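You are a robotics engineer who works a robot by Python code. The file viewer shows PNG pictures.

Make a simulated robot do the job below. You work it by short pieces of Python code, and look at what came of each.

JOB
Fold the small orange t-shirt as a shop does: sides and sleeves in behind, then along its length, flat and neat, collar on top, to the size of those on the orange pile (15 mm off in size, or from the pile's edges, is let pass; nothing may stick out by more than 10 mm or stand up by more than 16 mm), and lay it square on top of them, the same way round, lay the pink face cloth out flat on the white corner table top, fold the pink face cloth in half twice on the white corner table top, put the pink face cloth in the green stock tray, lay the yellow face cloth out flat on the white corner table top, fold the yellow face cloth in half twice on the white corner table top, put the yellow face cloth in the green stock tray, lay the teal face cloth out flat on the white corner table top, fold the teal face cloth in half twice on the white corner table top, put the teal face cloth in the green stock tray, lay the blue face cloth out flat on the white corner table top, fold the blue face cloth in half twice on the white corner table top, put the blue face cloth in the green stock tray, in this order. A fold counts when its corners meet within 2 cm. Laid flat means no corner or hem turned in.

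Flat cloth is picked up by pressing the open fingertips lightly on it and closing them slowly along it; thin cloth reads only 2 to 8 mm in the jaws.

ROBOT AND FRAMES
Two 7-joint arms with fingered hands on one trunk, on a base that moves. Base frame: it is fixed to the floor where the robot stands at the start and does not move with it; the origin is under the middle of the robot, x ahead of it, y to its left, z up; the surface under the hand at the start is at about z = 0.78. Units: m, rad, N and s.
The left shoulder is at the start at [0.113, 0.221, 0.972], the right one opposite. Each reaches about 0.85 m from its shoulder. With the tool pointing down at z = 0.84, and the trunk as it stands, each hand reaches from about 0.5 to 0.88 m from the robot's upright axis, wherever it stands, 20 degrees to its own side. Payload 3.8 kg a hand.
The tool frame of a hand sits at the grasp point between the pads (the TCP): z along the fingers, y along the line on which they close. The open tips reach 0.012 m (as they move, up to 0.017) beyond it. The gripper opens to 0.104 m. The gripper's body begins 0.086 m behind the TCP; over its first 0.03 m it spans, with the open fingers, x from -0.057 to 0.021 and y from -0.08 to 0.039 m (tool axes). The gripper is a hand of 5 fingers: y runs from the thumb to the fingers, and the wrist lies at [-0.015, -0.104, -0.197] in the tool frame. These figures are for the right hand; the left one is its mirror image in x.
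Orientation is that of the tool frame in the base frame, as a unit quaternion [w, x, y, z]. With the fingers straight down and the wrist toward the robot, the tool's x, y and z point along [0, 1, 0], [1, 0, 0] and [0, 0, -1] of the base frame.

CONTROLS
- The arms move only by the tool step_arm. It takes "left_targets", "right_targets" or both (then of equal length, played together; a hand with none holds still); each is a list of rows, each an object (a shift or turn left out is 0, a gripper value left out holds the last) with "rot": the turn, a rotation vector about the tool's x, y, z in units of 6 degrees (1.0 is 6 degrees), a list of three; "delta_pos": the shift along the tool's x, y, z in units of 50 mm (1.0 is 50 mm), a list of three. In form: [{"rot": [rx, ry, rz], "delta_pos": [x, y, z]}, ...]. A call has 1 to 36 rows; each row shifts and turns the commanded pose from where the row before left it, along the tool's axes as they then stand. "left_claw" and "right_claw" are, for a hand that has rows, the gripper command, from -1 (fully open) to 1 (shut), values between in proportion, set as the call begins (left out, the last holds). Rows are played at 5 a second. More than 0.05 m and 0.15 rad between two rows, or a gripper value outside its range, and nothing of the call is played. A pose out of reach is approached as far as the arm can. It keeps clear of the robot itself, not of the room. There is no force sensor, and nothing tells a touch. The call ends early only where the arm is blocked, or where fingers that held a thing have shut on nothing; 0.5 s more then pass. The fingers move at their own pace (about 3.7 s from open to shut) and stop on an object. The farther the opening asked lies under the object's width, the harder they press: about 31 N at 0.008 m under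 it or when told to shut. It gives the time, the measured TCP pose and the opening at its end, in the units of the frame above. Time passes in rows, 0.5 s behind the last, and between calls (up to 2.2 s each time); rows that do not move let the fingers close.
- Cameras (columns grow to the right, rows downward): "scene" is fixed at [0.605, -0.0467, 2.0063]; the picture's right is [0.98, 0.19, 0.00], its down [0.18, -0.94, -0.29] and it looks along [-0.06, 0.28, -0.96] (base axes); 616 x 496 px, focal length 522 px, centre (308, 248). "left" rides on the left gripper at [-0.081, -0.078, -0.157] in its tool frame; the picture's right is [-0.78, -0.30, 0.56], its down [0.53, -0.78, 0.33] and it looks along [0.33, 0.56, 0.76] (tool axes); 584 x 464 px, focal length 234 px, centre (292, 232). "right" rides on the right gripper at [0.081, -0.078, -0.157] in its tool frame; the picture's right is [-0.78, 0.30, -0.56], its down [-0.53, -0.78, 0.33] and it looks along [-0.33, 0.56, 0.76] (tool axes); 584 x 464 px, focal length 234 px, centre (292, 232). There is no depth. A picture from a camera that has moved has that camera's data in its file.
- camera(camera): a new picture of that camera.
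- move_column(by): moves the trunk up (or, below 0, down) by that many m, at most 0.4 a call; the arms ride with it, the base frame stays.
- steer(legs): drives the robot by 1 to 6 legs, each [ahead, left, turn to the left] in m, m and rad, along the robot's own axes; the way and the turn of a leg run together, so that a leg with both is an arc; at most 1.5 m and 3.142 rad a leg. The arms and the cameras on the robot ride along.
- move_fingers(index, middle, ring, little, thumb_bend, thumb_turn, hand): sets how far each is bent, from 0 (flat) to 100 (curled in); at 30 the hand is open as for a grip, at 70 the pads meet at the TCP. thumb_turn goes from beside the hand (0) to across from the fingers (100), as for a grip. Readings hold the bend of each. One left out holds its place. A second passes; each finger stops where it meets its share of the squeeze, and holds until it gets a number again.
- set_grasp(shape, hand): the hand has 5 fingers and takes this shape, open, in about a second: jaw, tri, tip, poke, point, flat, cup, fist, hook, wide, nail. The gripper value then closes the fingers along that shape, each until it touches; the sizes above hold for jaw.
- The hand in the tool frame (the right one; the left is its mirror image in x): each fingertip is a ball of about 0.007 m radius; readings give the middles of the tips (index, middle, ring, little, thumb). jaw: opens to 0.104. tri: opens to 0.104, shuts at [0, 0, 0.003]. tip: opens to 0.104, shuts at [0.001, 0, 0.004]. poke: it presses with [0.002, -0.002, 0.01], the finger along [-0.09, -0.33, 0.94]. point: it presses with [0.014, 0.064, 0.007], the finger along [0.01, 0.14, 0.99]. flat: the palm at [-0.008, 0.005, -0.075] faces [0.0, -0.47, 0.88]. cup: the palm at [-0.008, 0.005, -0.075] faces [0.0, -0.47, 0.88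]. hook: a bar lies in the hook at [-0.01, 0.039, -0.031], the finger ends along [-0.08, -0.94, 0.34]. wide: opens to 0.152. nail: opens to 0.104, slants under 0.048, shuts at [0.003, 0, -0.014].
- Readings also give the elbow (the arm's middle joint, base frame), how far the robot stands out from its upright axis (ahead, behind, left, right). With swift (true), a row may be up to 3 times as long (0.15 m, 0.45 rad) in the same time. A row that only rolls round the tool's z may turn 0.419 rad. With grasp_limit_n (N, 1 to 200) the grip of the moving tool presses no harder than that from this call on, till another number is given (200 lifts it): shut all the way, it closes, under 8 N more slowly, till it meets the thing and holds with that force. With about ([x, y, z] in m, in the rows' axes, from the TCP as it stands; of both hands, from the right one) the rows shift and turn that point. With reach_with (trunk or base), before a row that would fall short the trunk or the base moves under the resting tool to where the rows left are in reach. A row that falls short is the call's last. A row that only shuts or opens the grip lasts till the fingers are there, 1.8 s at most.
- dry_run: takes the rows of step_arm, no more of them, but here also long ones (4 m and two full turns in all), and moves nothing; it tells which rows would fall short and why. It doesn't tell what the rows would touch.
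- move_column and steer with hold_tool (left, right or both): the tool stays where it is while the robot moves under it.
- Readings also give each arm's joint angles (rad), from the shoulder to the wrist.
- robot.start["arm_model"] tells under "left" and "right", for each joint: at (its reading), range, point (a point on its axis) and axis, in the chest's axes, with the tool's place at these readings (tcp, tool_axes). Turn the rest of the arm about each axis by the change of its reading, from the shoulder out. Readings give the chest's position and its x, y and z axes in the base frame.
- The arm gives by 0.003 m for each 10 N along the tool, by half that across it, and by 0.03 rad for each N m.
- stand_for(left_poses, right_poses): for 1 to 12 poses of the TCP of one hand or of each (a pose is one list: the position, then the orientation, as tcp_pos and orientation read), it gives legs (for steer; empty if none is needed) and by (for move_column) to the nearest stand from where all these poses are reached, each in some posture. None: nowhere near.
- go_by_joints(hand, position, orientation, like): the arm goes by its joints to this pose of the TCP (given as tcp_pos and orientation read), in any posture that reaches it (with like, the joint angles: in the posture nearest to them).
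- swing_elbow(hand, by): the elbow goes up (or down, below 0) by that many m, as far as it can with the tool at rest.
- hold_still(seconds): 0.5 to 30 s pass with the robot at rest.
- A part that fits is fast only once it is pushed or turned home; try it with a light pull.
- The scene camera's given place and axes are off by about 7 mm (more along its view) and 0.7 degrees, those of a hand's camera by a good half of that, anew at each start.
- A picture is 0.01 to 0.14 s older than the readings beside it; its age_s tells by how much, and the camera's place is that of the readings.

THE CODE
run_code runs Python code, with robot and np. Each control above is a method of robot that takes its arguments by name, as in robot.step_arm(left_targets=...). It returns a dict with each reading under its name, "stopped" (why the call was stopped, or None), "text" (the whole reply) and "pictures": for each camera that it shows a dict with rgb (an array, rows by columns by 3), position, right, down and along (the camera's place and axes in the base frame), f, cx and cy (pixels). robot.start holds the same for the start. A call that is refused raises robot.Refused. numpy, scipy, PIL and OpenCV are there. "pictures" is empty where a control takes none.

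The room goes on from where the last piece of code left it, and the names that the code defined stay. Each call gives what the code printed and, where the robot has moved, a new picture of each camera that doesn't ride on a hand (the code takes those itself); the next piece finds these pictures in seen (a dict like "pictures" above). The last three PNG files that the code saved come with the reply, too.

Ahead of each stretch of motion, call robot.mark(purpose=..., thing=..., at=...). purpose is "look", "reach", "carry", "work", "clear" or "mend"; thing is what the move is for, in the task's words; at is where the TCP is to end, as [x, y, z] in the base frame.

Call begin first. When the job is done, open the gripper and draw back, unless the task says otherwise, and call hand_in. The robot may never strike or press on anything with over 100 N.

Request:
begin()

```text
The code runs in /workdir/runs/start0.
clock: 0.0
left_tcp_pos: [0.3439, 0.4905, 1.0588]
left_orientation: [0.001, 0.705, 0.709, -0.002]
left_opening: 0.1036
left_shape: jaw
left_bend: [30.0, 30.0, 30.0, 30.0, 30.0, 97.0]
left_fingertips: [[-0.0064, 0.0576, 0.0031], [0.0096, 0.0592, 0.0041], [0.028, 0.0594, -0.0002], [0.0435, 0.0561, -0.0185], [-0.0001, -0.0592, 0.0023]]
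left_joint angles: [-1.021, 1.312, 2.391, 1.85, 1.791, -1.885, 0.11]
left_elbow: [0.055, 0.5089, 0.9841]
right_tcp_pos: [0.4275, 0.0569, 1.0527]
right_orientation: [-0.001, 0.706, 0.708, -0.004]
right_opening: 0.1036
right_shape: jaw
right_bend: [30.0, 30.0, 30.0, 30.0, 30.0, 97.0]
right_fingertips: [[0.0063, 0.0584, 0.0031], [-0.0119, 0.059, 0.0039], [-0.0271, 0.059, -0.0002], [-0.0429, 0.0573, -0.0192], [-0.0004, -0.0594, 0.0024]]
right_joint angles: [2.695, 0.291, -1.401, 1.775, -1.424, 1.747, -1.639]
right_elbow: [0.32, -0.2771, 1.1721]
trunk travel left (down, up): [-0.077, 0.379]
robot x, y, heading: [-0.0041, -0.003, 0.001]
stands out: [0.5, 0.32, 0.57, 0.34]
chest position: [0.0759, 0.0002, 0.9863]
chest axes: [[0.9309, -0.0001, -0.3652], [0.0, 1.0, -0.0001], [0.3652, 0.0001, 0.9309]]
at 0 s; pictures: scene
```

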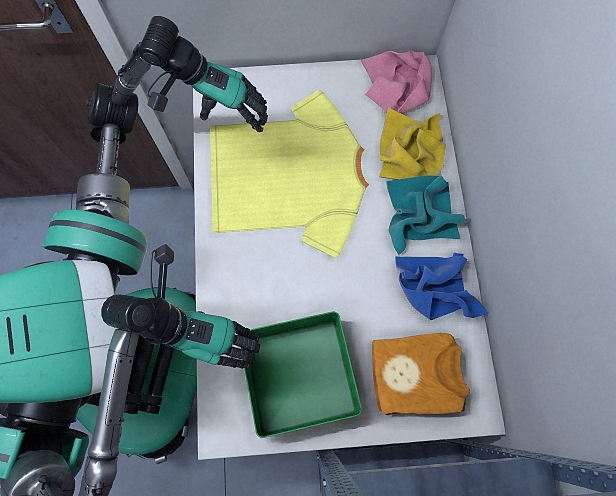

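```python
import numpy as np, json
from PIL import Image
s=robot.start
for k,v in s.items():
    if k not in('pictures','text'): print(k,v)
print(s['text'])
def save(p,name,scale=2,crop=None):
    im=Image.fromarray(np.asarray(p['rgb']).astype(np.uint8))
    if crop: im=im.crop(crop)
    im=im.resize((int(im.width*scale),int(im.height*scale)),Image.LANCZOS); im.save(name)
P={}
for c in ['scene','left','right']:
    r=robot.camera(camera=c); P[c]=r['pictures'][c]
    print({k:v for k,v in P[c].items() if k!='rgb'})
    save(P[c],c+'.png',2.5 if c=='scene' else 2)
```

```text
stopped None
clock 0.0
left_tcp_pos [0.3439, 0.4905, 1.0588]
left_orientation [0.001, 0.705, 0.709, -0.002]
left_opening 0.1036
left_shape jaw
left_bend [30.0, 30.0, 30.0, 30.0, 30.0, 97.0]
left_fingertips [[-0.0064, 0.0576, 0.0031], [0.0096, 0.0592, 0.0041], [0.028, 0.0594, -0.0002], [0.0435, 0.0561, -0.0185], [-0.0001, -0.0592, 0.0023]]
left_joint angles [-1.021, 1.312, 2.391, 1.85, 1.791, -1.885, 0.11]
left_elbow [0.055, 0.5089, 0.9841]
right_tcp_pos [0.4275, 0.0569, 1.0527]
right_orientation [-0.001, 0.706, 0.708, -0.004]
right_opening 0.1036
right_shape jaw
right_bend [30.0, 30.0, 30.0, 30.0, 30.0, 97.0]
right_fingertips [[0.0063, 0.0584, 0.0031], [-0.0119, 0.059, 0.0039], [-0.0271, 0.059, -0.0002], [-0.0429, 0.0573, -0.0192], [-0.0004, -0.0594, 0.0024]]
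right_joint angles [2.695, 0.291, -1.401, 1.775, -1.424, 1.747, -1.639]
right_elbow [0.32, -0.2771, 1.1721]
trunk travel left (down, up) [-0.077, 0.379]
robot x, y, heading [-0.0041, -0.003, 0.001]
stands out [0.5, 0.32, 0.57, 0.34]
chest position [0.0759, 0.0002, 0.9863]
chest axes [[0.9309, -0.0001, -0.3652], [0.0, 1.0, -0.0001], [0.3652, 0.0001, 0.9309]]
arm_model {'left': {'at': [-1.02189, 1.31196, 2.39128, 1.84935, 1.79088, -1.88461, 0.10926], 'range': [[-1.15192, 2.96706], [-0.40143, 2.56563], [-2.56563, 2.56563], [0.03491, 2.51327], [-2.86234, 2.86234], [-2.00713, 2.00713], [-3.00197, 3.00197]], 'point': [[0.0396, 0.1519, 0.0002], [0.0396, 0.221, 0.0002], [0.0205, 0.3057, -0.0115], [-0.0188, 0.5084, -0.0101], [0.001, 0.527, 0.0955], [0.053, 0.5051, 0.3112], [0.0999, 0.5052, 0.2824]], 'axis': [[0.0001, -1.0, -0.0001], [0.522, 0.0001, -0.8529], [0.2183, -0.9667, 0.1335], [0.9591, 0.1873, -0.2124], [-0.2335, 0.0982, -0.9674], [-0.0529, -0.9947, -0.0882], [-0.8514, -0.0013, 0.5244]], 'slides': [False, False, False, False, False, False, False], 'tcp': [0.2222, 0.4902, 0.1657], 'tool_axes': [[-0.0043, 1.0, -0.0046], [0.9312, 0.0057, 0.3644], [0.3644, -0.0027, -0.9312]]}, 'right': {'at': [2.69479, 0.29199, -1.4008, 1.7757, -1.42332, 1.74725, -1.63886], 'range': [[-1.15192, 2.96706], [-0.40143, 2.56563], [-2.56563, 2.56563], [0.03491, 2.51327], [-2.86234, 2.86234], [-2.00713, 2.00713], [-3.00197, 3.00197]], 'point': [[0.0397, -0.1522, 0.0001], [0.0397, -0.2212, 0.0001], [0.0759, -0.2465, 0.0758], [0.1595, -0.2774, 0.2621], [0.1594, -0.1769, 0.3045], [0.1341, 0.0423, 0.3371], [0.1807, 0.0422, 0.308]], 'axis': [[0.0001, -1.0, -0.0001], [0.902, 0.0001, -0.4318], [0.4136, -0.2879, 0.8638], [-0.91, -0.1621, 0.3817], [-0.1136, 0.9827, 0.1464], [-0.5281, 0.0651, -0.8467], [0.8484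, -0.0017, -0.5294]], 'slides': [False, False, False, False, False, False, False], 'tcp': [0.3023, 0.0568, 0.1905], 'tool_axes': [[-0.0001, 1.0, -0.0034], [0.9333, 0.0013, 0.359], [0.359, -0.0031, -0.9333]]}}
clock: 0.0
left_tcp_pos: [0.3439, 0.4905, 1.0588]
left_orientation: [0.001, 0.705, 0.709, -0.002]
left_opening: 0.1036
left_shape: jaw
left_bend: [30.0, 30.0, 30.0, 30.0, 30.0, 97.0]
left_fingertips: [[-0.0064, 0.0576, 0.0031], [0.0096, 0.0592, 0.0041], [0.028, 0.0594, -0.0002], [0.0435, 0.0561, -0.0185], [-0.0001, -0.0592, 0.0023]]
left_joint angles: [-1.021, 1.312, 2.391, 1.85, 1.791, -1.885, 0.11]
left_elbow: [0.055, 0.5089, 0.9841]
right_tcp_pos: [0.4275, 0.0569, 1.0527]
right_orientation: [-0.001, 0.706, 0.708, -0.004]
right_opening: 0.1036
right_shape: jaw
right_bend: [30.0, 30.0, 30.0, 30.0, 30.0, 97.0]
right_fingertips: [[0.0063, 0.0584, 0.0031], [-0.0119, 0.059, 0.0039], [-0.0271, 0.059, -0.0002], [-0.0429, 0.0573, -0.0192], [-0.0004, -0.0594, 0.0024]]
right_joint angles: [2.695, 0.291, -1.401, 1.775, -1.424, 1.747, -1.639]
right_elbow: [0.32, -0.2771, 1.1721]
trunk travel left (down, up): [-0.077, 0.379]
robot x, y, heading: [-0.0041, -0.003, 0.001]
stands out: [0.5, 0.32, 0.57, 0.34]
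chest position: [0.0759, 0.0002, 0.9863]
chest axes: [[0.9309, -0.0001, -0.3652], [0.0, 1.0, -0.0001], [0.3652, 0.0001, 0.9309]]
{'position': array([ 0.605 , -0.0467,  2.0063]), 'right': array([0.9813, 0.1924, 0.    ]), 'down': array([ 0.1842, -0.9394, -0.2892]), 'along': array([-0.0557,  0.2838, -0.9573]), 'f': 521.8, 'cx': 308.0, 'cy': 248.0, 'age_s': 0.082}
{'position': array([0.2672, 0.4092, 1.2165]), 'right': array([-0.2921, -0.7797, -0.5539]), 'down': array([-0.78  ,  0.5293, -0.3338]), 'along': array([ 0.5534,  0.3344, -0.7628]), 'f': 233.6, 'cx': 292.0, 'cy': 232.0, 'age_s': 0.036}
{'position': array([0.3503, 0.1404, 1.2091]), 'right': array([ 0.3003, -0.7737,  0.5578]), 'down': array([-0.7785, -0.5367, -0.3255]), 'along': array([ 0.5512, -0.3364, -0.7635]), 'f': 233.6, 'cx': 292.0, 'cy': 232.0, 'age_s': 0.02}
at 0 s; pictures: scene.png, left.png, right.png
```

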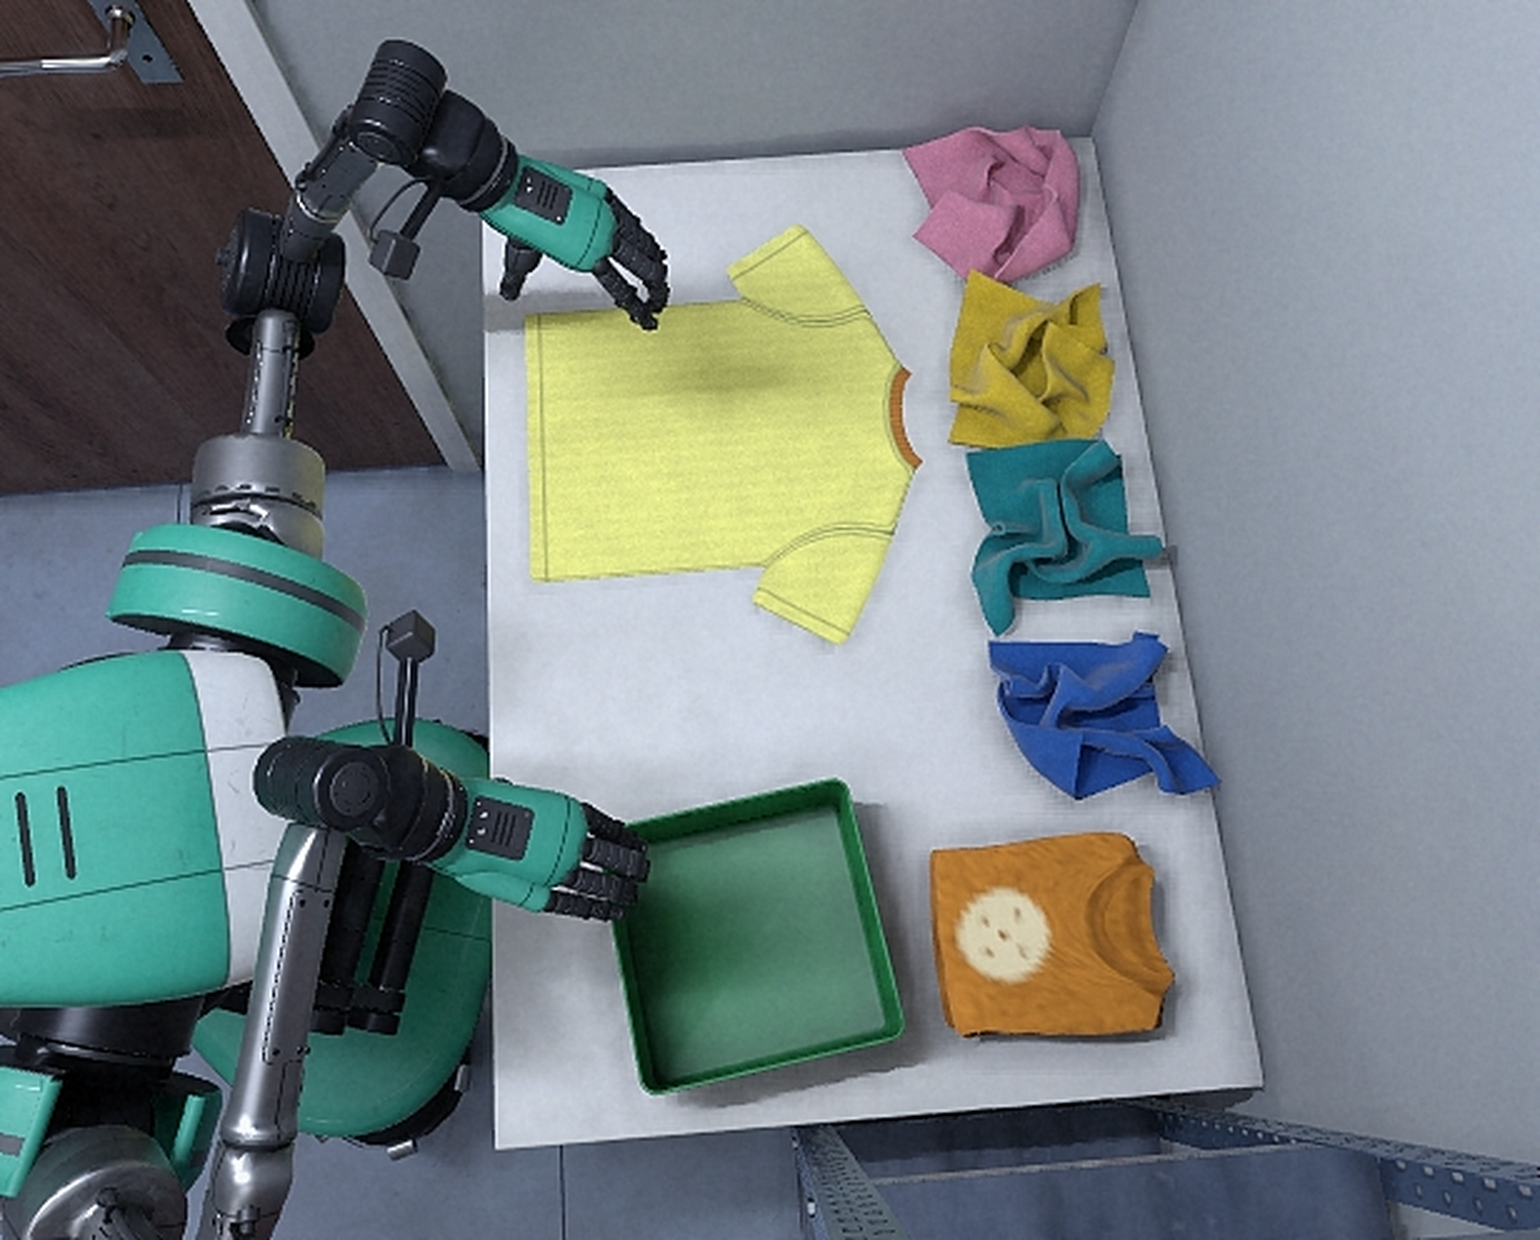

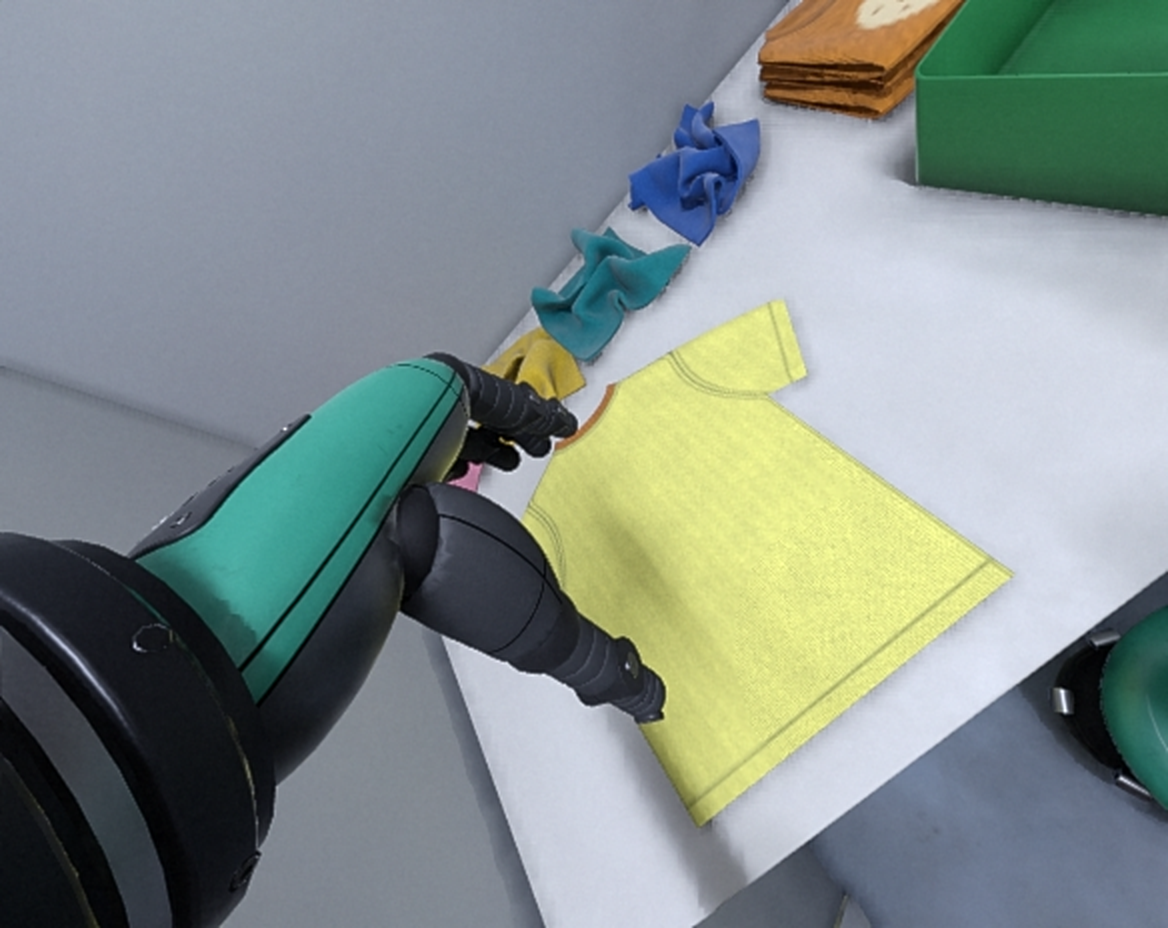

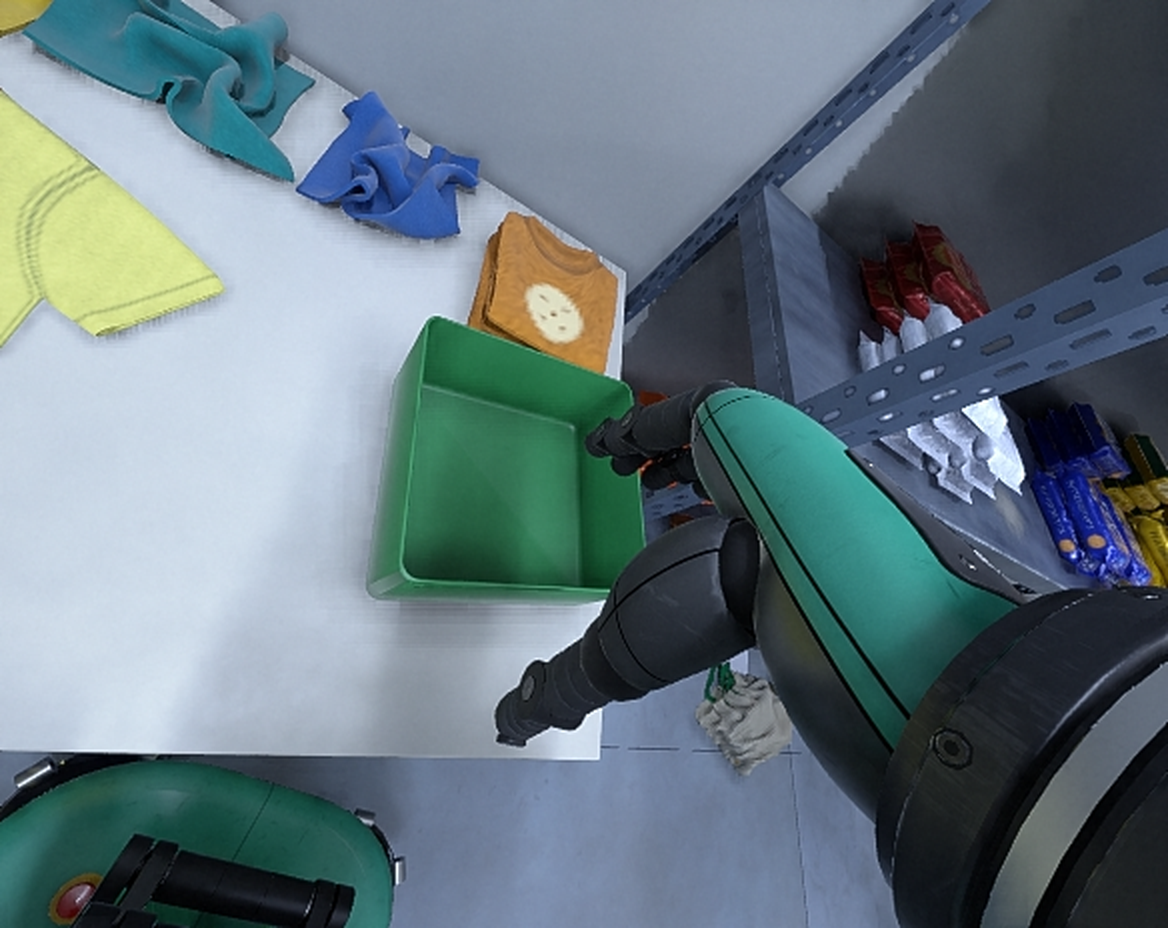

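```python
import time, cv2
from scipy.spatial.transform import Rotation as Rot
from PIL import ImageDraw
def ray(p,u,v):
    d=np.array(p['along'])+np.array(p['right'])*(u-p['cx'])/p['f']+np.array(p['down'])*(v-p['cy'])/p['f']
    return np.array(p['position'],float),d/np.linalg.norm(d)
def onz(p,u,v,z):
    o,d=ray(p,u,v); return o+d*(z-o[2])/d[2]
def proj(p,X):
    X=np.asarray(X,float)-np.array(p['position']); w=X@np.array(p['along'])
    return np.stack([p['cx']+p['f']*(X@np.array(p['right']))/w,p['cy']+p['f']*(X@np.array(p['down']))/w],-1)
def tri(obs):
    A=np.zeros((3,3));b=np.zeros(3);rs=[]
    for p,u,v in obs:
        o,d=ray(p,u,v);M=np.eye(3)-np.outer(d,d);A+=M;b+=M@o;rs.append((o,M))
    X=np.linalg.solve(A,b);return X,[round(float(np.linalg.norm(M@(X-o))),4) for o,M in rs]
S,L,R=P['scene'],P['left'],P['right']
def o(p,u,v,k): return (p,u/k,v/k)
pts={'hemR':[o(S,532,581,2.5),o(L,1014,574,2)],
'hemL':[o(S,525,316,2.5),o(L,700,826,2)],
'slvR_top':[o(S,841,645,2.5),o(L,784,299,2),o(R,224,291,2)],
'slvR_bot':[o(S,753,603,2.5),o(L,807,376,2),o(R,97,336,2)],
'pitR':[o(S,767,566,2.5),o(L,770,394,2),o(R,45,298,2)],
'tabNR':[o(S,496,1148,2.5),o(R,599,759,2)],
'tabFR':[o(S,1264,1086,2.5),o(R,627,270,2)],
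'trayFL':[o(S,843,781,2.5),o(R,433,317,2),o(L,917,72,2)],
}
for k,v in pts.items(): print(k,*tri(v))
def ortho(p,z,xr,yr,res=0.001,grid=0.05,name=None,marks=()):
    # image: up = +x, left = +y
    xs=np.arange(xr[1],xr[0],-res);ys=np.arange(yr[1],yr[0],-res)
    X,Y=np.meshgrid(xs,ys,indexing='ij')
    uv=proj(p,np.stack([X,Y,np.full_like(X,z)],-1)).astype(np.float32)
    im=cv2.remap(np.asarray(p['rgb']).astype(np.uint8),uv[...,0]-0.5,uv[...,1]-0.5,cv2.INTER_CUBIC)
    raw=im.copy()
    if name:
        I=Image.fromarray(im).convert('RGBA');ov=Image.new('RGBA',I.size,(0,0,0,0));D=ImageDraw.Draw(ov)
        for x in np.arange(np.ceil(xr[0]/grid)*grid,xr[1],grid):
            r=(xr[1]-x)/res;D.line([(0,r),(I.width,r)],fill=(0,0,0,50));D.text((2,r-11),'%.2f'%x,fill=(255,0,0,255))
        for y in np.arange(np.ceil(yr[0]/grid)*grid,yr[1],grid):
            c=(yr[1]-y)/res;D.line([(c,0),(c,I.height)],fill=(0,0,0,50));D.text((c+2,2),'%.2f'%y,fill=(255,0,0,255))
        for m in marks:
            c=(yr[1]-m[1])/res;r=(xr[1]-m[0])/res;D.ellipse([c-3,r-3,c+3,r+3],outline=(255,0,0,255))
        Image.alpha_composite(I,ov).convert('RGB').save(name)
    return raw
ortho(S,0.78,(0.15,1.15),(-0.35,0.95),0.001,name='o.png');
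```

```text
hemR [0.29577839 0.31908796 0.76440925] [0.0063, 0.0063]
hemL [0.22072346 0.59896987 0.7952075 ] [0.0097, 0.0097]
slvR_top [0.6037355  0.31605351 0.78114948] [0.0112, 0.0088, 0.0128]
slvR_bot [0.51198558 0.34314097 0.78142326] [0.0123, 0.0085, 0.0109]
pitR [0.51705484 0.3804374  0.78353008] [0.0102, 0.007, 0.0102]
tabNR [ 0.38418687 -0.20824759  0.73592064] [0.0007, 0.0007]
tabFR [ 1.05856988 -0.01345657  0.75356262] [0.0087, 0.0087]
trayFL [0.62887831 0.16392717 0.88714155] [0.0092, 0.0121, 0.0089]
at 0 s; pictures: o.png
```

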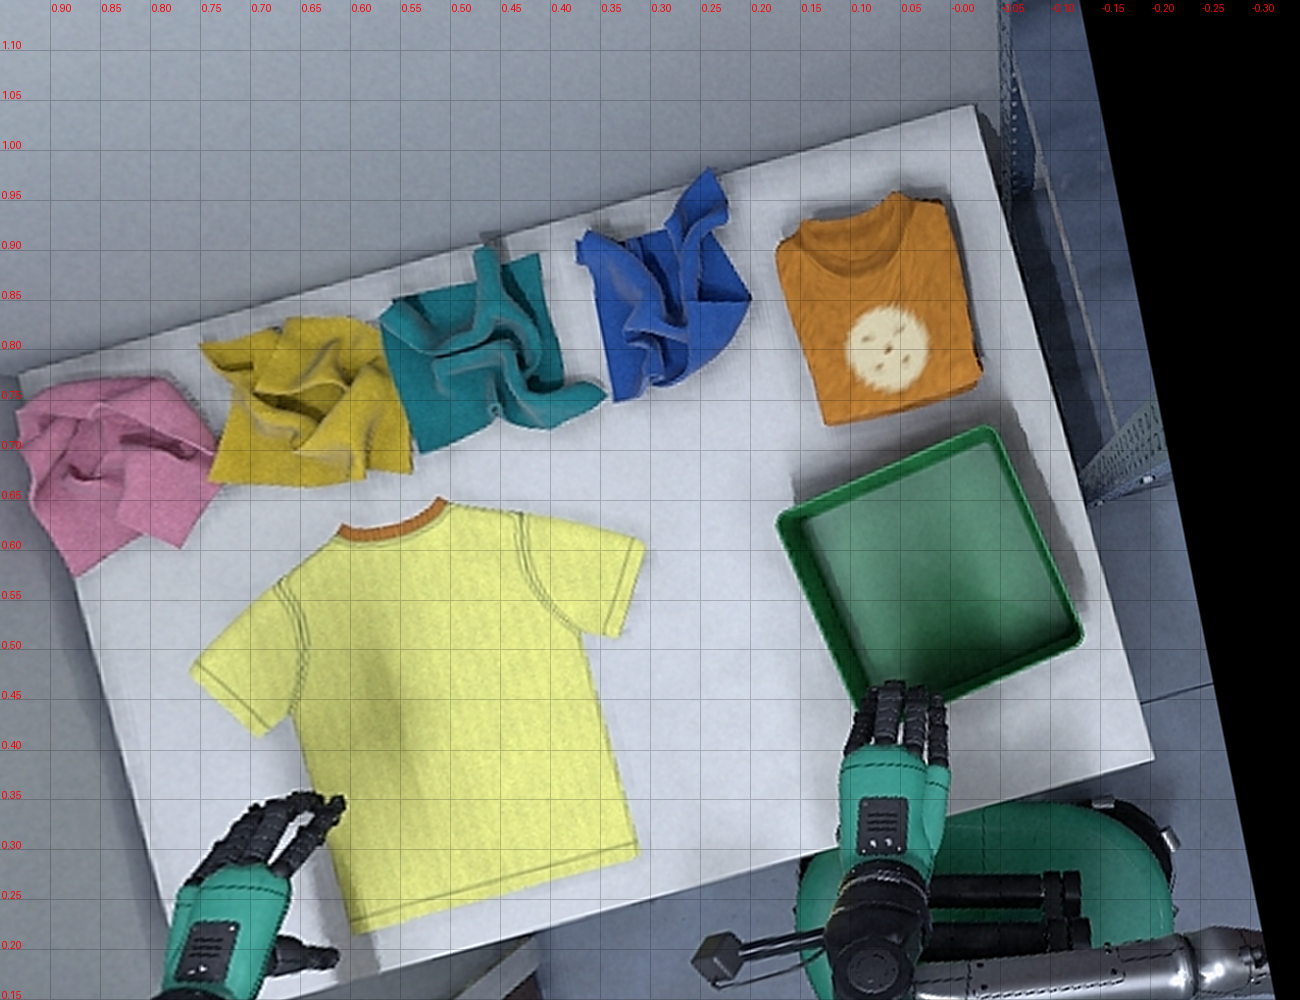

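```python
save(L,'a.png',8,(360,0,500,100))
save(R,'b.png',8,(220,90,330,200))
save(S,'c.png',8,(360,320,480,430))
```

```text
at 0 s; pictures: a.png, b.png, c.png
```

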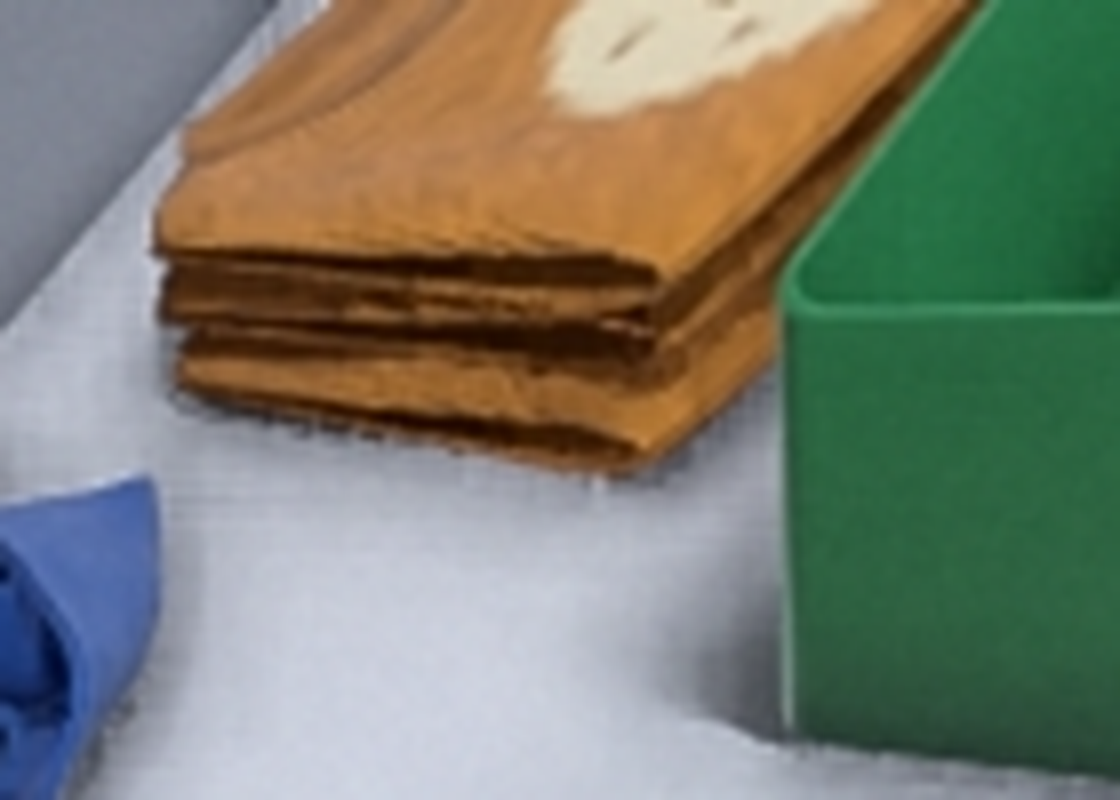

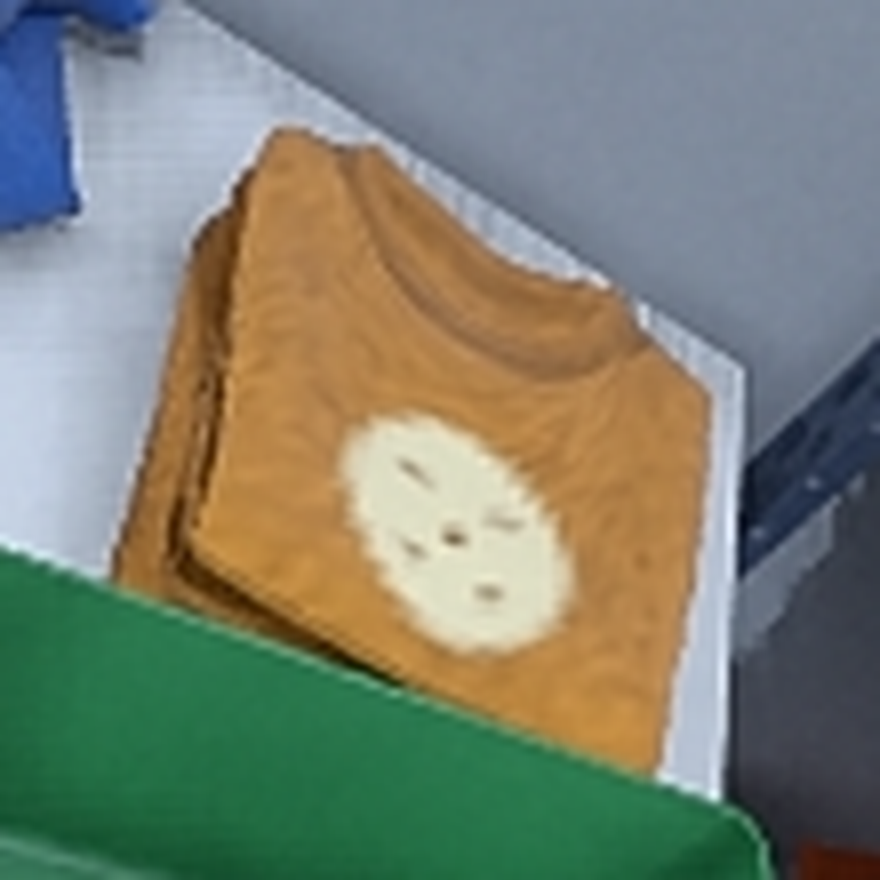

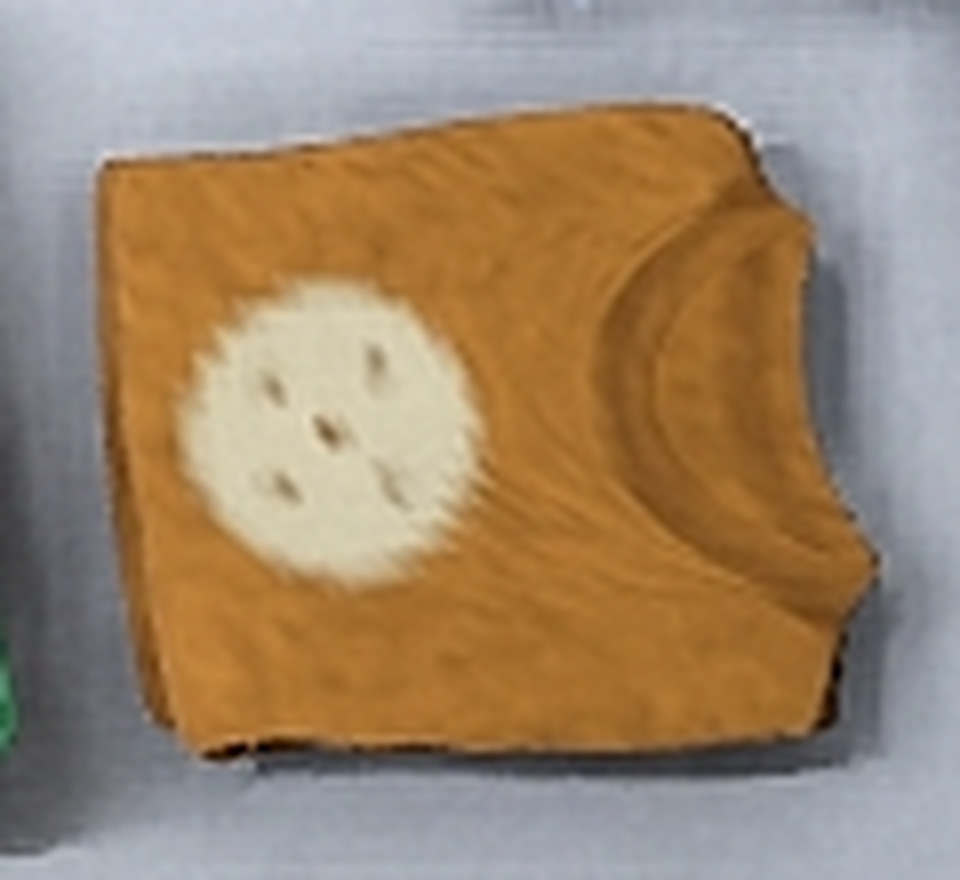

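```python
lib=r'''
import numpy as np
from scipy.spatial.transform import Rotation as Rot, Slerp
from scipy.optimize import least_squares
TH=np.radians(15.5)
def Rz(a): c,s=np.cos(a),np.sin(a); return np.array([[c,-s,0],[s,c,0],[0,0,1.]])
def Rx(a): c,s=np.cos(a),np.sin(a); return np.array([[1.,0,0],[0,c,-s],[0,s,c]])
def Ry(a): c,s=np.cos(a),np.sin(a); return np.array([[c,0,s],[0,1.,0],[-s,0,c]])
RT=Rz(TH)
def B(u,v=None,z=None):
    return RT@(np.array([u,v,z],float) if v is not None else np.asarray(u,float))
def T(X): return np.asarray(X,float)@RT
R0=np.array([[0,1,0],[1,0,0],[0,0,-1.]]).T
def ori(yaw,pitch=0,roll=0):
    # table frame, degrees. yaw: where the fingers side faces; pitch>0 tips lean forward; roll>0 tips lean to the left
    return RT@Rz(np.radians(yaw))@Rx(np.radians(roll))@Ry(-np.radians(pitch))@R0
def q2R(q): return Rot.from_quat([q[1],q[2],q[3],q[0]]).as_matrix()
def R2q(R): x=Rot.from_matrix(R).as_quat(); return [float(x[3]),float(x[0]),float(x[1]),float(x[2])]
def rod(a,t):
    K=np.array([[0,-a[2],a[1]],[a[2],0,-a[0]],[-a[1],a[0],0]]);return np.eye(3)+np.sin(t)*K+(1-np.cos(t))*K@K
class Arm:
    def __init__(s,m,hand):
        s.hand=hand;s.q0=np.array(m['at']);s.rng=np.array(m['range']);s.p=np.array(m['point']);a=np.array(m['axis']);s.a=a/np.linalg.norm(a,axis=1)[:,None]
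        s.tcp=np.array(m['tcp']);s.Rt=Rot.from_matrix(np.array(m['tool_axes']).T).as_matrix()
    def fk(s,q):
        R=np.eye(3);t=np.zeros(3);ps=[];ax=[]
        for i in range(7):
            ps.append(R@s.p[i]+t);ax.append(R@s.a[i])
            Ri=rod(s.a[i],q[i]-s.q0[i]);t=t+R@(s.p[i]-Ri@s.p[i]);R=R@Ri
        return R@s.tcp+t,R@s.Rt,np.array(ps),np.array(ax)
    def ik(s,p,R,q,it=60):
        q=np.array(q,float)
        for k in range(it):
            pp,RR,ps,ax=s.fk(q)
            e=np.r_[p-pp,0.3*Rot.from_matrix(R@RR.T).as_rotvec()]
            n=np.linalg.norm(e)
            if n<3e-4: break
            J=np.r_[np.cross(ax,pp-ps).T,0.3*ax.T]
            act=np.ones(7)
            for _ in range(2):
                Jm=J*act
                dq=Jm.T@np.linalg.solve(Jm@Jm.T+(1e-4+0.05*n*n)*np.eye(6),e)
                bad=((q<=s.rng[:,0]+1e-6)&(dq<0))|((q>=s.rng[:,1]-1e-6)&(dq>0))
                if not bad.any(): break
                act[bad]=0
            m=np.abs(dq).max()
            if m>0.4: dq*=0.4/m
            q=np.clip(q+dq,s.rng[:,0],s.rng[:,1])
        return q,n
    def margin(s,q): return np.minimum(q-s.rng[:,0],s.rng[:,1]-q)
'''
open('lib.py','w').write(lib);exec(lib)
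ARM={h:Arm(s['arm_model'][h],h) for h in('left','right')}
def chest(r): return np.array(r['chest position']),np.array(r['chest axes']).T
cp,cR=chest(s)
for h in ARM:
    p,Rm,ps,ax=ARM[h].fk(s[h+'_joint angles']);print(h,cp+cR@p,s[h+'_tcp_pos'],R2q(cR@Rm),'\n',(cp+ps@cR.T).round(3))
    p,Rm,ps,ax=ARM[h].fk(np.zeros(7));print(ps.round(3),ax.round(2),p)
def pose(u,v,z,*a): return list(map(float,B(u,v,z)))+R2q(ori(*a))
for yl,yr in[(0,0),(45,90),(90,90),(0,90)]:
    r=robot.stand_for(left_poses=[pose(.385,.5,.79,yl),pose(.385,.4,.79,yl),pose(.385,.14,.79,yl)],right_poses=[pose(.655,.585,.79,yr),pose(.655,.45,.92,yr),pose(.72,.14,.79,yr)])
    print(yl,yr,r)
print(onz(S,196,300,0.2),onz(S,160,462,0.1),onz(S,160,287,0.25),onz(S,80,415,0.25))
```

```text
left [0.34315128 0.49020417 1.05940003] [0.3439, 0.4905, 1.0588] [0.000735481057454659, 0.7050619828320058, 0.7091441651031302, -0.0012698554244749902] 
 [[0.113 0.152 0.972]
 [0.113 0.221 0.972]
 [0.091 0.306 0.968]
 [0.055 0.509 0.984]
 [0.112 0.527 1.075]
 [0.239 0.505 1.257]
 [0.272 0.505 1.213]]
[[ 0.04   0.152  0.   ]
 [ 0.04   0.221  0.   ]
 [ 0.04   0.221 -0.087]
 [ 0.069  0.221 -0.292]
 [ 0.04   0.221 -0.397]
 [ 0.04   0.221 -0.62 ]
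 [ 0.04   0.221 -0.675]] [[ 0. -1. -0.]
 [ 1.  0.  0.]
 [-0. -0.  1.]
 [ 0. -1. -0.]
 [-0. -0.  1.]
 [ 0. -1. -0.]
 [-0. -0.  1.]] [ 0.00480869  0.20621921 -0.84002968]
right [0.42698502 0.05729352 1.05327813] [0.4275, 0.0569, 1.0527] [-0.0008933436057577351, 0.7065581603618268, 0.7076467360707827, -0.0032961935138901737] 
 [[ 0.113 -0.152  0.972]
 [ 0.113 -0.221  0.972]
 [ 0.174 -0.246  1.029]
 [ 0.32  -0.277  1.172]
 [ 0.335 -0.176  1.212]
 [ 0.324  0.043  1.251]
 [ 0.357  0.043  1.207]]
[[ 0.04  -0.152  0.   ]
 [ 0.04  -0.221  0.   ]
 [ 0.04  -0.221 -0.088]
 [ 0.069 -0.221 -0.292]
 [ 0.04  -0.221 -0.397]
 [ 0.04  -0.221 -0.62 ]
 [ 0.04  -0.221 -0.675]] [[ 0. -1. -0.]
 [-1. -0. -0.]
 [ 0.  0. -1.]
 [ 0. -1. -0.]
 [ 0.  0. -1.]
 [ 0. -1. -0.]
 [ 0.  0. -1.]] [ 0.00475261 -0.20626776 -0.84025541]
0 0 {'stopped': None, 'text': 'legs: None\nby: None', 'legs': None, 'by': None, 'pictures': {}}
45 90 {'stopped': None, 'text': 'legs: None\nby: None', 'legs': None, 'by': None, 'pictures': {}}
90 90 {'stopped': None, 'text': 'legs: None\nby: None', 'legs': None, 'by': None, 'pictures': {}}
0 90 {'stopped': None, 'text': 'legs: None\nby: None', 'legs': None, 'by': None, 'pictures': {}}
[0.15078492 0.22601989 0.2       ] [ 0.14701278 -0.32316718  0.1       ] [0.03040818 0.23859689 0.25      ] [-0.10685924 -0.2155288   0.25      ]
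at 0 s; pictures: scene
```

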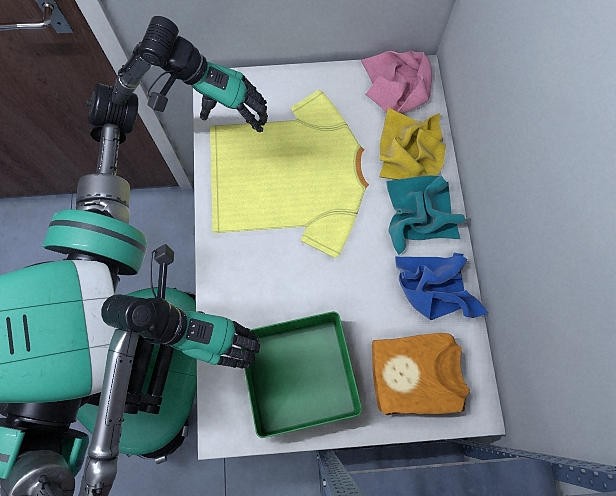

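```python
lib2=r'''
def _Ry(a):
    c,s=np.cos(a),np.sin(a);M=np.zeros(a.shape+(3,3));M[...,0,0]=c;M[...,2,2]=c;M[...,0,2]=s;M[...,2,0]=-s;M[...,1,1]=1;return M
def _rod(n,t):
    K=np.zeros(n.shape[:-1]+(3,3));K[...,0,1]=-n[...,2];K[...,0,2]=n[...,1];K[...,1,0]=n[...,2];K[...,1,2]=-n[...,0];K[...,2,0]=-n[...,1];K[...,2,1]=n[...,0]
    return np.eye(3)+np.sin(t)[...,None,None]*K+(1-np.cos(t))[...,None,None]*(K@K)
def wrap(a): return (a+np.pi)%(2*np.pi)-np.pi
Z0={}
for h in ARM:
    p,Rm,ps,ax=ARM[h].fk(np.zeros(7));Z0[h]=dict(S=ps[1],w=Rm.T@(ps[5]-p),Rt=Rm,sg=1 if h=='left' else -1)
E0=np.array([0.029,0,-0.292]);F0=np.array([-0.029,0,-0.328])
PSI=np.radians(np.arange(-180,180,6.))
def aik(h,p,R):
    # p (N,3), R (N,3,3) in chest frame -> q (N,K,7), margin (N,K), elbow (N,K,3), wrist (N,3), slack of reach
    z=Z0[h];sg=z['sg'];W=p+R@z['w'];d=W-z['S'];D=np.linalg.norm(d,axis=1)
    a,b=np.linalg.norm(E0),np.linalg.norm(F0);off=np.arctan2(.029,.292)+np.arctan2(.029,.328)
    c=(D*D-a*a-b*b)/(2*a*b);q4=np.arccos(np.clip(c,-1,1))+off
    R4=_Ry(-q4);w=E0+R4@F0;w/=np.linalg.norm(w,axis=1)[:,None];n=d/D[:,None]
    f1=np.stack([w,np.tile([0,1.,0],(len(w),1)),np.cross(w,[0,1.,0])],-1)
    y=np.cross(n,[0,0,-1.]);y/=np.linalg.norm(y,axis=1)[:,None]+1e-9
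    f2=np.stack([n,y,np.cross(n,y)],-1)
    Ru=_rod(n[:,None,:],np.broadcast_to(PSI,(len(n),len(PSI))))@(f2@f1.transpose(0,2,1))[:,None]
    El=z['S']+Ru@E0
    Rw=(Ru@R4[:,None]).transpose(0,1,3,2)@(R@z['Rt'].T)[:,None]
    be=np.arcsin(np.clip(-Ru[...,1,2],-1,1));al=np.arctan2(Ru[...,0,2],Ru[...,2,2]);ga=np.arctan2(Ru[...,1,0],Ru[...,1,1])
    b2=np.arccos(np.clip(Rw[...,2,2],-1,1));a2=np.arctan2(Rw[...,1,2],Rw[...,0,2]);g2=np.arctan2(Rw[...,2,1],-Rw[...,2,0])
    qs=[]
    for (A,Bb,G) in((al,be,ga),(al+np.pi,np.pi-be,ga+np.pi)):
        for (A2,B2,G2) in((a2,b2,g2),(a2+np.pi,-b2,g2+np.pi)):
            qs.append(np.stack([wrap(-A),wrap(sg*Bb),wrap(sg*G),np.broadcast_to(q4[:,None],A.shape),wrap(sg*A2),-B2,wrap(sg*G2)],-1))
    q=np.concatenate(qs,1);rg=ARM[h].rng
    mg=np.minimum(q-rg[:,0],rg[:,1]-q).min(-1)
    return q,mg,np.tile(El,(1,4,1)),W,a+b-D
def boxd(X,lo,hi):
    d=np.maximum(np.array(lo)-X,X-np.array(hi));return np.linalg.norm(np.maximum(d,0),axis=-1)+np.minimum(d.max(-1),0)
def roomd(X):
    # X in table frame
    d=np.minimum(0.69-X[...,1],1.0-X[...,0])
    d=np.minimum(d,boxd(X,[.32,-.3,.70],[1.0,.7,.78]))
    d=np.minimum(d,boxd(X,[.41,-.27,.7],[.70,0.01,.89]))
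    d=np.minimum(d,boxd(X,[.58,-1.3,0],[1.0,-.32,2.0]))
    return d
def chest_guess(dz):
    k=np.clip(1-dz/0.3,0,1);return np.array([0.08*k,0,0.986+dz]),Ry(0.374*k)
def score(h,pT,RTl,st,detail=False):
    # pose in table frame; st (N,4): u,v,heading(deg, table frame),dz
    N=len(st);cps=np.zeros((N,3));cRs=np.zeros((N,3,3))
    for dz in np.unique(st[:,3]):
        m=st[:,3]==dz;c,Rc=chest_guess(dz);hd=np.radians(st[m,2])
        Rb=_rod(np.tile([0,0,1.],(m.sum(),1)),hd);cps[m]=Rb@c+np.c_[st[m,:2],np.zeros(m.sum())];cRs[m]=Rb@Rc
    q,mg,El,W,sl=aik(h,np.einsum('nji,nj->ni',cRs,pT-cps),cRs.transpose(0,2,1)@RTl)
    Ew=np.einsum('nij,nkj->nki',cRs,El)+cps[:,None];Ww=np.einsum('nij,nj->ni',cRs,W)+cps
    cl=np.minimum(roomd(Ew)-0.065,roomd((Ew+Ww[:,None])/2)-0.045);cl=np.minimum(cl,(roomd(Ww)-0.05)[:,None])
    body=np.minimum(boxd(El,[-.15,-.15,-.5],[.13,.15,.12])-0.06,boxd((El+W[:,None])/2,[-.15,-.15,-.5],[.13,.15,.12])-0.05)
    sc=np.minimum(np.minimum(mg,5*np.minimum(cl,body)),8*sl[:,None])
    k=sc.argmax(1);i=np.arange(N)
    if detail: return sc,q,Ew,mg,cl,body,sl
    return sc[i,k]
def oT(*a): return RT.T@ori(*a)
'''
open('lib2.py','w').write(lib2);exec(lib2)
for h in ARM:
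    q0=np.array(s[h+'_joint angles']);p,Rm,_,_=ARM[h].fk(q0);q,mg,El,W,sl=aik(h,p[None],Rm[None]);k=np.abs(q[0]-q0).max(1).argmin();print(q[0,k].round(2),q0)
import itertools
ST=np.array(list(itertools.product([-.1,-.05,0,.05,.1],[-.1,0,.1,.2,.3],[0,15,30,45,60],[0,.1,.2,.3])),float)
ptsL=[(.385,.5,.79),(.385,.44,.94),(.385,.28,.94),(.385,.14,.79)]
ptsR=[(.655,.585,.79),(.655,.45,.92),(.72,.44,.79),(.72,.29,.94),(.72,.14,.79)]
t=time.time()
SL={y:np.min([score('left',np.array(p),oT(y),ST) for p in ptsL],0) for y in(-90,-45,0,45,90)}
SR={y:np.min([score('right',np.array(p),oT(y),ST) for p in ptsR],0) for y in(0,45,70,90)}
print(time.time()-t)
for a in SL:
    for b in SR:
        m=np.minimum(SL[a],SR[b]);k=np.argsort(-m)[:2];print(a,b,[(ST[i].tolist(),round(m[i],2)) for i in k])
```

```text
[-1.02  1.32  2.39  1.85  1.79 -1.89  0.11] [-1.021  1.312  2.391  1.85   1.791 -1.885  0.11 ]
[ 2.71  0.29 -1.41  1.77 -1.42  1.74 -1.64] [ 2.695  0.291 -1.401  1.775 -1.424  1.747 -1.639]
4.379024982452393
-90 0 [([0.1, 0.1, 60.0, 0.1], np.float64(0.17)), ([0.1, 0.1, 60.0, 0.2], np.float64(0.16))]
-90 45 [([0.1, 0.1, 45.0, 0.1], np.float64(0.18)), ([0.1, 0.0, 60.0, 0.0], np.float64(0.18))]
-90 70 [([0.1, 0.1, 45.0, 0.1], np.float64(0.18)), ([0.1, 0.0, 60.0, 0.0], np.float64(0.18))]
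-90 90 [([0.1, 0.0, 60.0, 0.0], np.float64(0.18)), ([0.1, 0.1, 45.0, 0.1], np.float64(0.18))]
-45 0 [([0.1, 0.2, 45.0, 0.2], np.float64(0.28)), ([0.05, 0.1, 60.0, 0.1], np.float64(0.22))]
-45 45 [([0.1, 0.1, 60.0, 0.1], np.float64(0.28)), ([0.05, 0.0, 60.0, 0.0], np.float64(0.28))]
-45 70 [([0.1, 0.1, 60.0, 0.2], np.float64(0.25)), ([0.1, 0.1, 45.0, 0.1], np.float64(0.25))]
-45 90 [([0.1, 0.0, 60.0, 0.0], np.float64(0.28)), ([0.1, 0.1, 60.0, 0.1], np.float64(0.28))]
0 0 [([0.1, 0.1, 60.0, 0.2], np.float64(0.16)), ([0.05, 0.1, 45.0, 0.0], np.float64(0.15))]
0 45 [([0.05, 0.0, 60.0, 0.0], np.float64(0.28)), ([0.1, 0.0, 60.0, 0.0], np.float64(0.24))]
0 70 [([0.1, 0.0, 60.0, 0.0], np.float64(0.25)), ([0.05, 0.0, 60.0, 0.0], np.float64(0.23))]
0 90 [([0.1, 0.0, 60.0, 0.0], np.float64(0.25)), ([0.1, 0.1, 60.0, 0.2], np.float64(0.2))]
45 0 [([0.1, 0.0, 60.0, 0.0], np.float64(0.04)), ([0.1, 0.1, 45.0, 0.1], np.float64(0.01))]
45 45 [([0.1, 0.0, 60.0, 0.1], np.float64(0.18)), ([0.05, 0.0, 60.0, 0.0], np.float64(0.04))]
45 70 [([0.1, 0.0, 60.0, 0.1], np.float64(0.18)), ([0.05, 0.0, 60.0, 0.0], np.float64(0.04))]
45 90 [([0.1, 0.0, 60.0, 0.1], np.float64(0.05)), ([0.05, 0.0, 60.0, 0.0], np.float64(0.04))]
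90 0 [([0.1, 0.0, 60.0, 0.0], np.float64(-0.11)), ([0.1, 0.1, 45.0, 0.1], np.float64(-0.16))]
90 45 [([0.1, 0.1, 30.0, 0.0], np.float64(-0.03)), ([0.05, 0.1, 30.0, 0.0], np.float64(-0.04))]
90 70 [([0.1, 0.1, 30.0, 0.0], np.float64(-0.03)), ([0.1, 0.2, 15.0, 0.1], np.float64(-0.04))]
90 90 [([0.1, 0.1, 30.0, 0.0], np.float64(-0.03)), ([0.1, 0.0, 60.0, 0.1], np.float64(-0.07))]
at 0 s; pictures: none, as the robot has not moved
```

```python
import matplotlib
matplotlib.use('Agg')
import matplotlib.pyplot as plt
_roomd=roomd
roomd=lambda X: X[...,2]-0.78
xs=np.arange(0.1,0.9,0.04);ys=np.arange(-0.35,0.7,0.04)
X,Y=np.meshgrid(xs,ys,indexing='ij')
fig,axs=plt.subplots(4,5,figsize=(16,10))
for i,dz in enumerate([0,.1,.2,.3]):
    st=np.c_[-X.ravel(),-Y.ravel(),np.zeros(X.size),np.full(X.size,dz)]
    for j,yaw in enumerate([-90,-60,-30,0,40]):
        m=np.minimum(score('left',np.array([0,0,.79]),oT(yaw),st),score('left',np.array([0,0,.94]),oT(yaw),st)).reshape(X.shape)
        a=axs[i,j];a.pcolormesh(Y,X,m,vmin=-.3,vmax=.3,cmap='RdYlGn');a.contour(Y,X,m,[0.03],colors='k');a.invert_xaxis();a.set_title(f'left dz{dz} yaw{yaw}');a.grid(alpha=.4)
plt.tight_layout();plt.savefig('m.png',dpi=80)
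roomd=_roomd
print(tri([o(S,398,1030,2.5),o(R,352,892,2)]),tri([o(S,402,1150,2.5),o(R,400,870,2)]),tri([o(S,464,1078,2.5),o(R,366,818,2)]))
print([T(onz(L,u/2,v/2,0)).round(2) for u,v in[(810,850),(845,895)]],[T(onz(S,u/2.5,v/2.5,0)).round(2) for u,v in[(482,472),(450,470),(0,495)]])
```

```text
Traceback (most recent call last):
  File "code6", line 2, in <module>
    import matplotlib
ModuleNotFoundError: No module named 'matplotlib'
at 0 s; pictures: none, as the robot has not moved
```

```python
_roomd=roomd
roomd=lambda X: X[...,2]-0.78
xs=np.arange(0.88,0.1,-0.04);ys=np.arange(0.68,-0.37,-0.04)
X,Y=np.meshgrid(xs,ys,indexing='ij')
k=10;Wd,Ht=len(ys)*k,len(xs)*k
I=Image.new('RGB',(5*(Wd+12),4*(Ht+16)),'white');D=ImageDraw.Draw(I)
for i,dz in enumerate([0,.1,.2,.3]):
    st=np.c_[-X.ravel(),-Y.ravel(),np.zeros(X.size),np.full(X.size,dz)]
    for j,yaw in enumerate([-90,-60,-30,0,40]):
        m=np.minimum(score('left',np.array([0,0,.79]),oT(yaw),st),score('left',np.array([0,0,.94]),oT(yaw),st)).reshape(X.shape)
        im=np.zeros(X.shape+(3,),np.uint8)+np.array([230,170,170],np.uint8);im[m>0.02]=(240,240,100);im[m>0.15]=(100,220,100)
        x0,y0=j*(Wd+12),i*(Ht+16)+14
        I.paste(Image.fromarray(im).resize((Wd,Ht),Image.NEAREST),(x0,y0));D.text((x0,y0-12),f'left dz{dz} yaw{yaw}',fill='black')
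        for x in(.2,.4,.6,.8): r=y0+(0.9-x)/.04*k;D.line([(x0,r),(x0+Wd,r)],fill='gray');D.text((x0,r),str(x),fill='black')
        for y in(-.2,0,.2,.4,.6): c=x0+(0.7-y)/.04*k;D.line([(c,y0),(c,y0+Ht)],fill='gray');D.text((c,y0),str(y),fill='black')
I.save('m.png')
roomd=_roomd
print(tri([o(S,398,1030,2.5),o(R,352,892,2)]),tri([o(S,402,1150,2.5),o(R,400,870,2)]),tri([o(S,464,1078,2.5),o(R,366,818,2)]))
print([T(onz(L,u/2,v/2,0)).round(2) for u,v in[(810,850),(845,895)]],[T(onz(S,u/2.5,v/2.5,0)).round(2) for u,v in[(482,472),(450,470),(0,495)]])
```

```text
(array([ 0.14971782, -0.15464748,  0.31492629]), [0.0071, 0.0071]) (array([ 0.12329294, -0.32979921,  0.01152403]), [0.0034, 0.0034]) (array([ 0.18428667, -0.21976596,  0.00758252]), [0.0032, 0.0032])
[array([0.26, 0.73, 0.  ]), array([0.18, 0.73, 0.  ])] [array([0.16, 0.69, 0.  ]), array([0.11, 0.7 , 0.  ]), array([-0.64,  0.71,  0.  ])]
at 0 s; pictures: m.png
```

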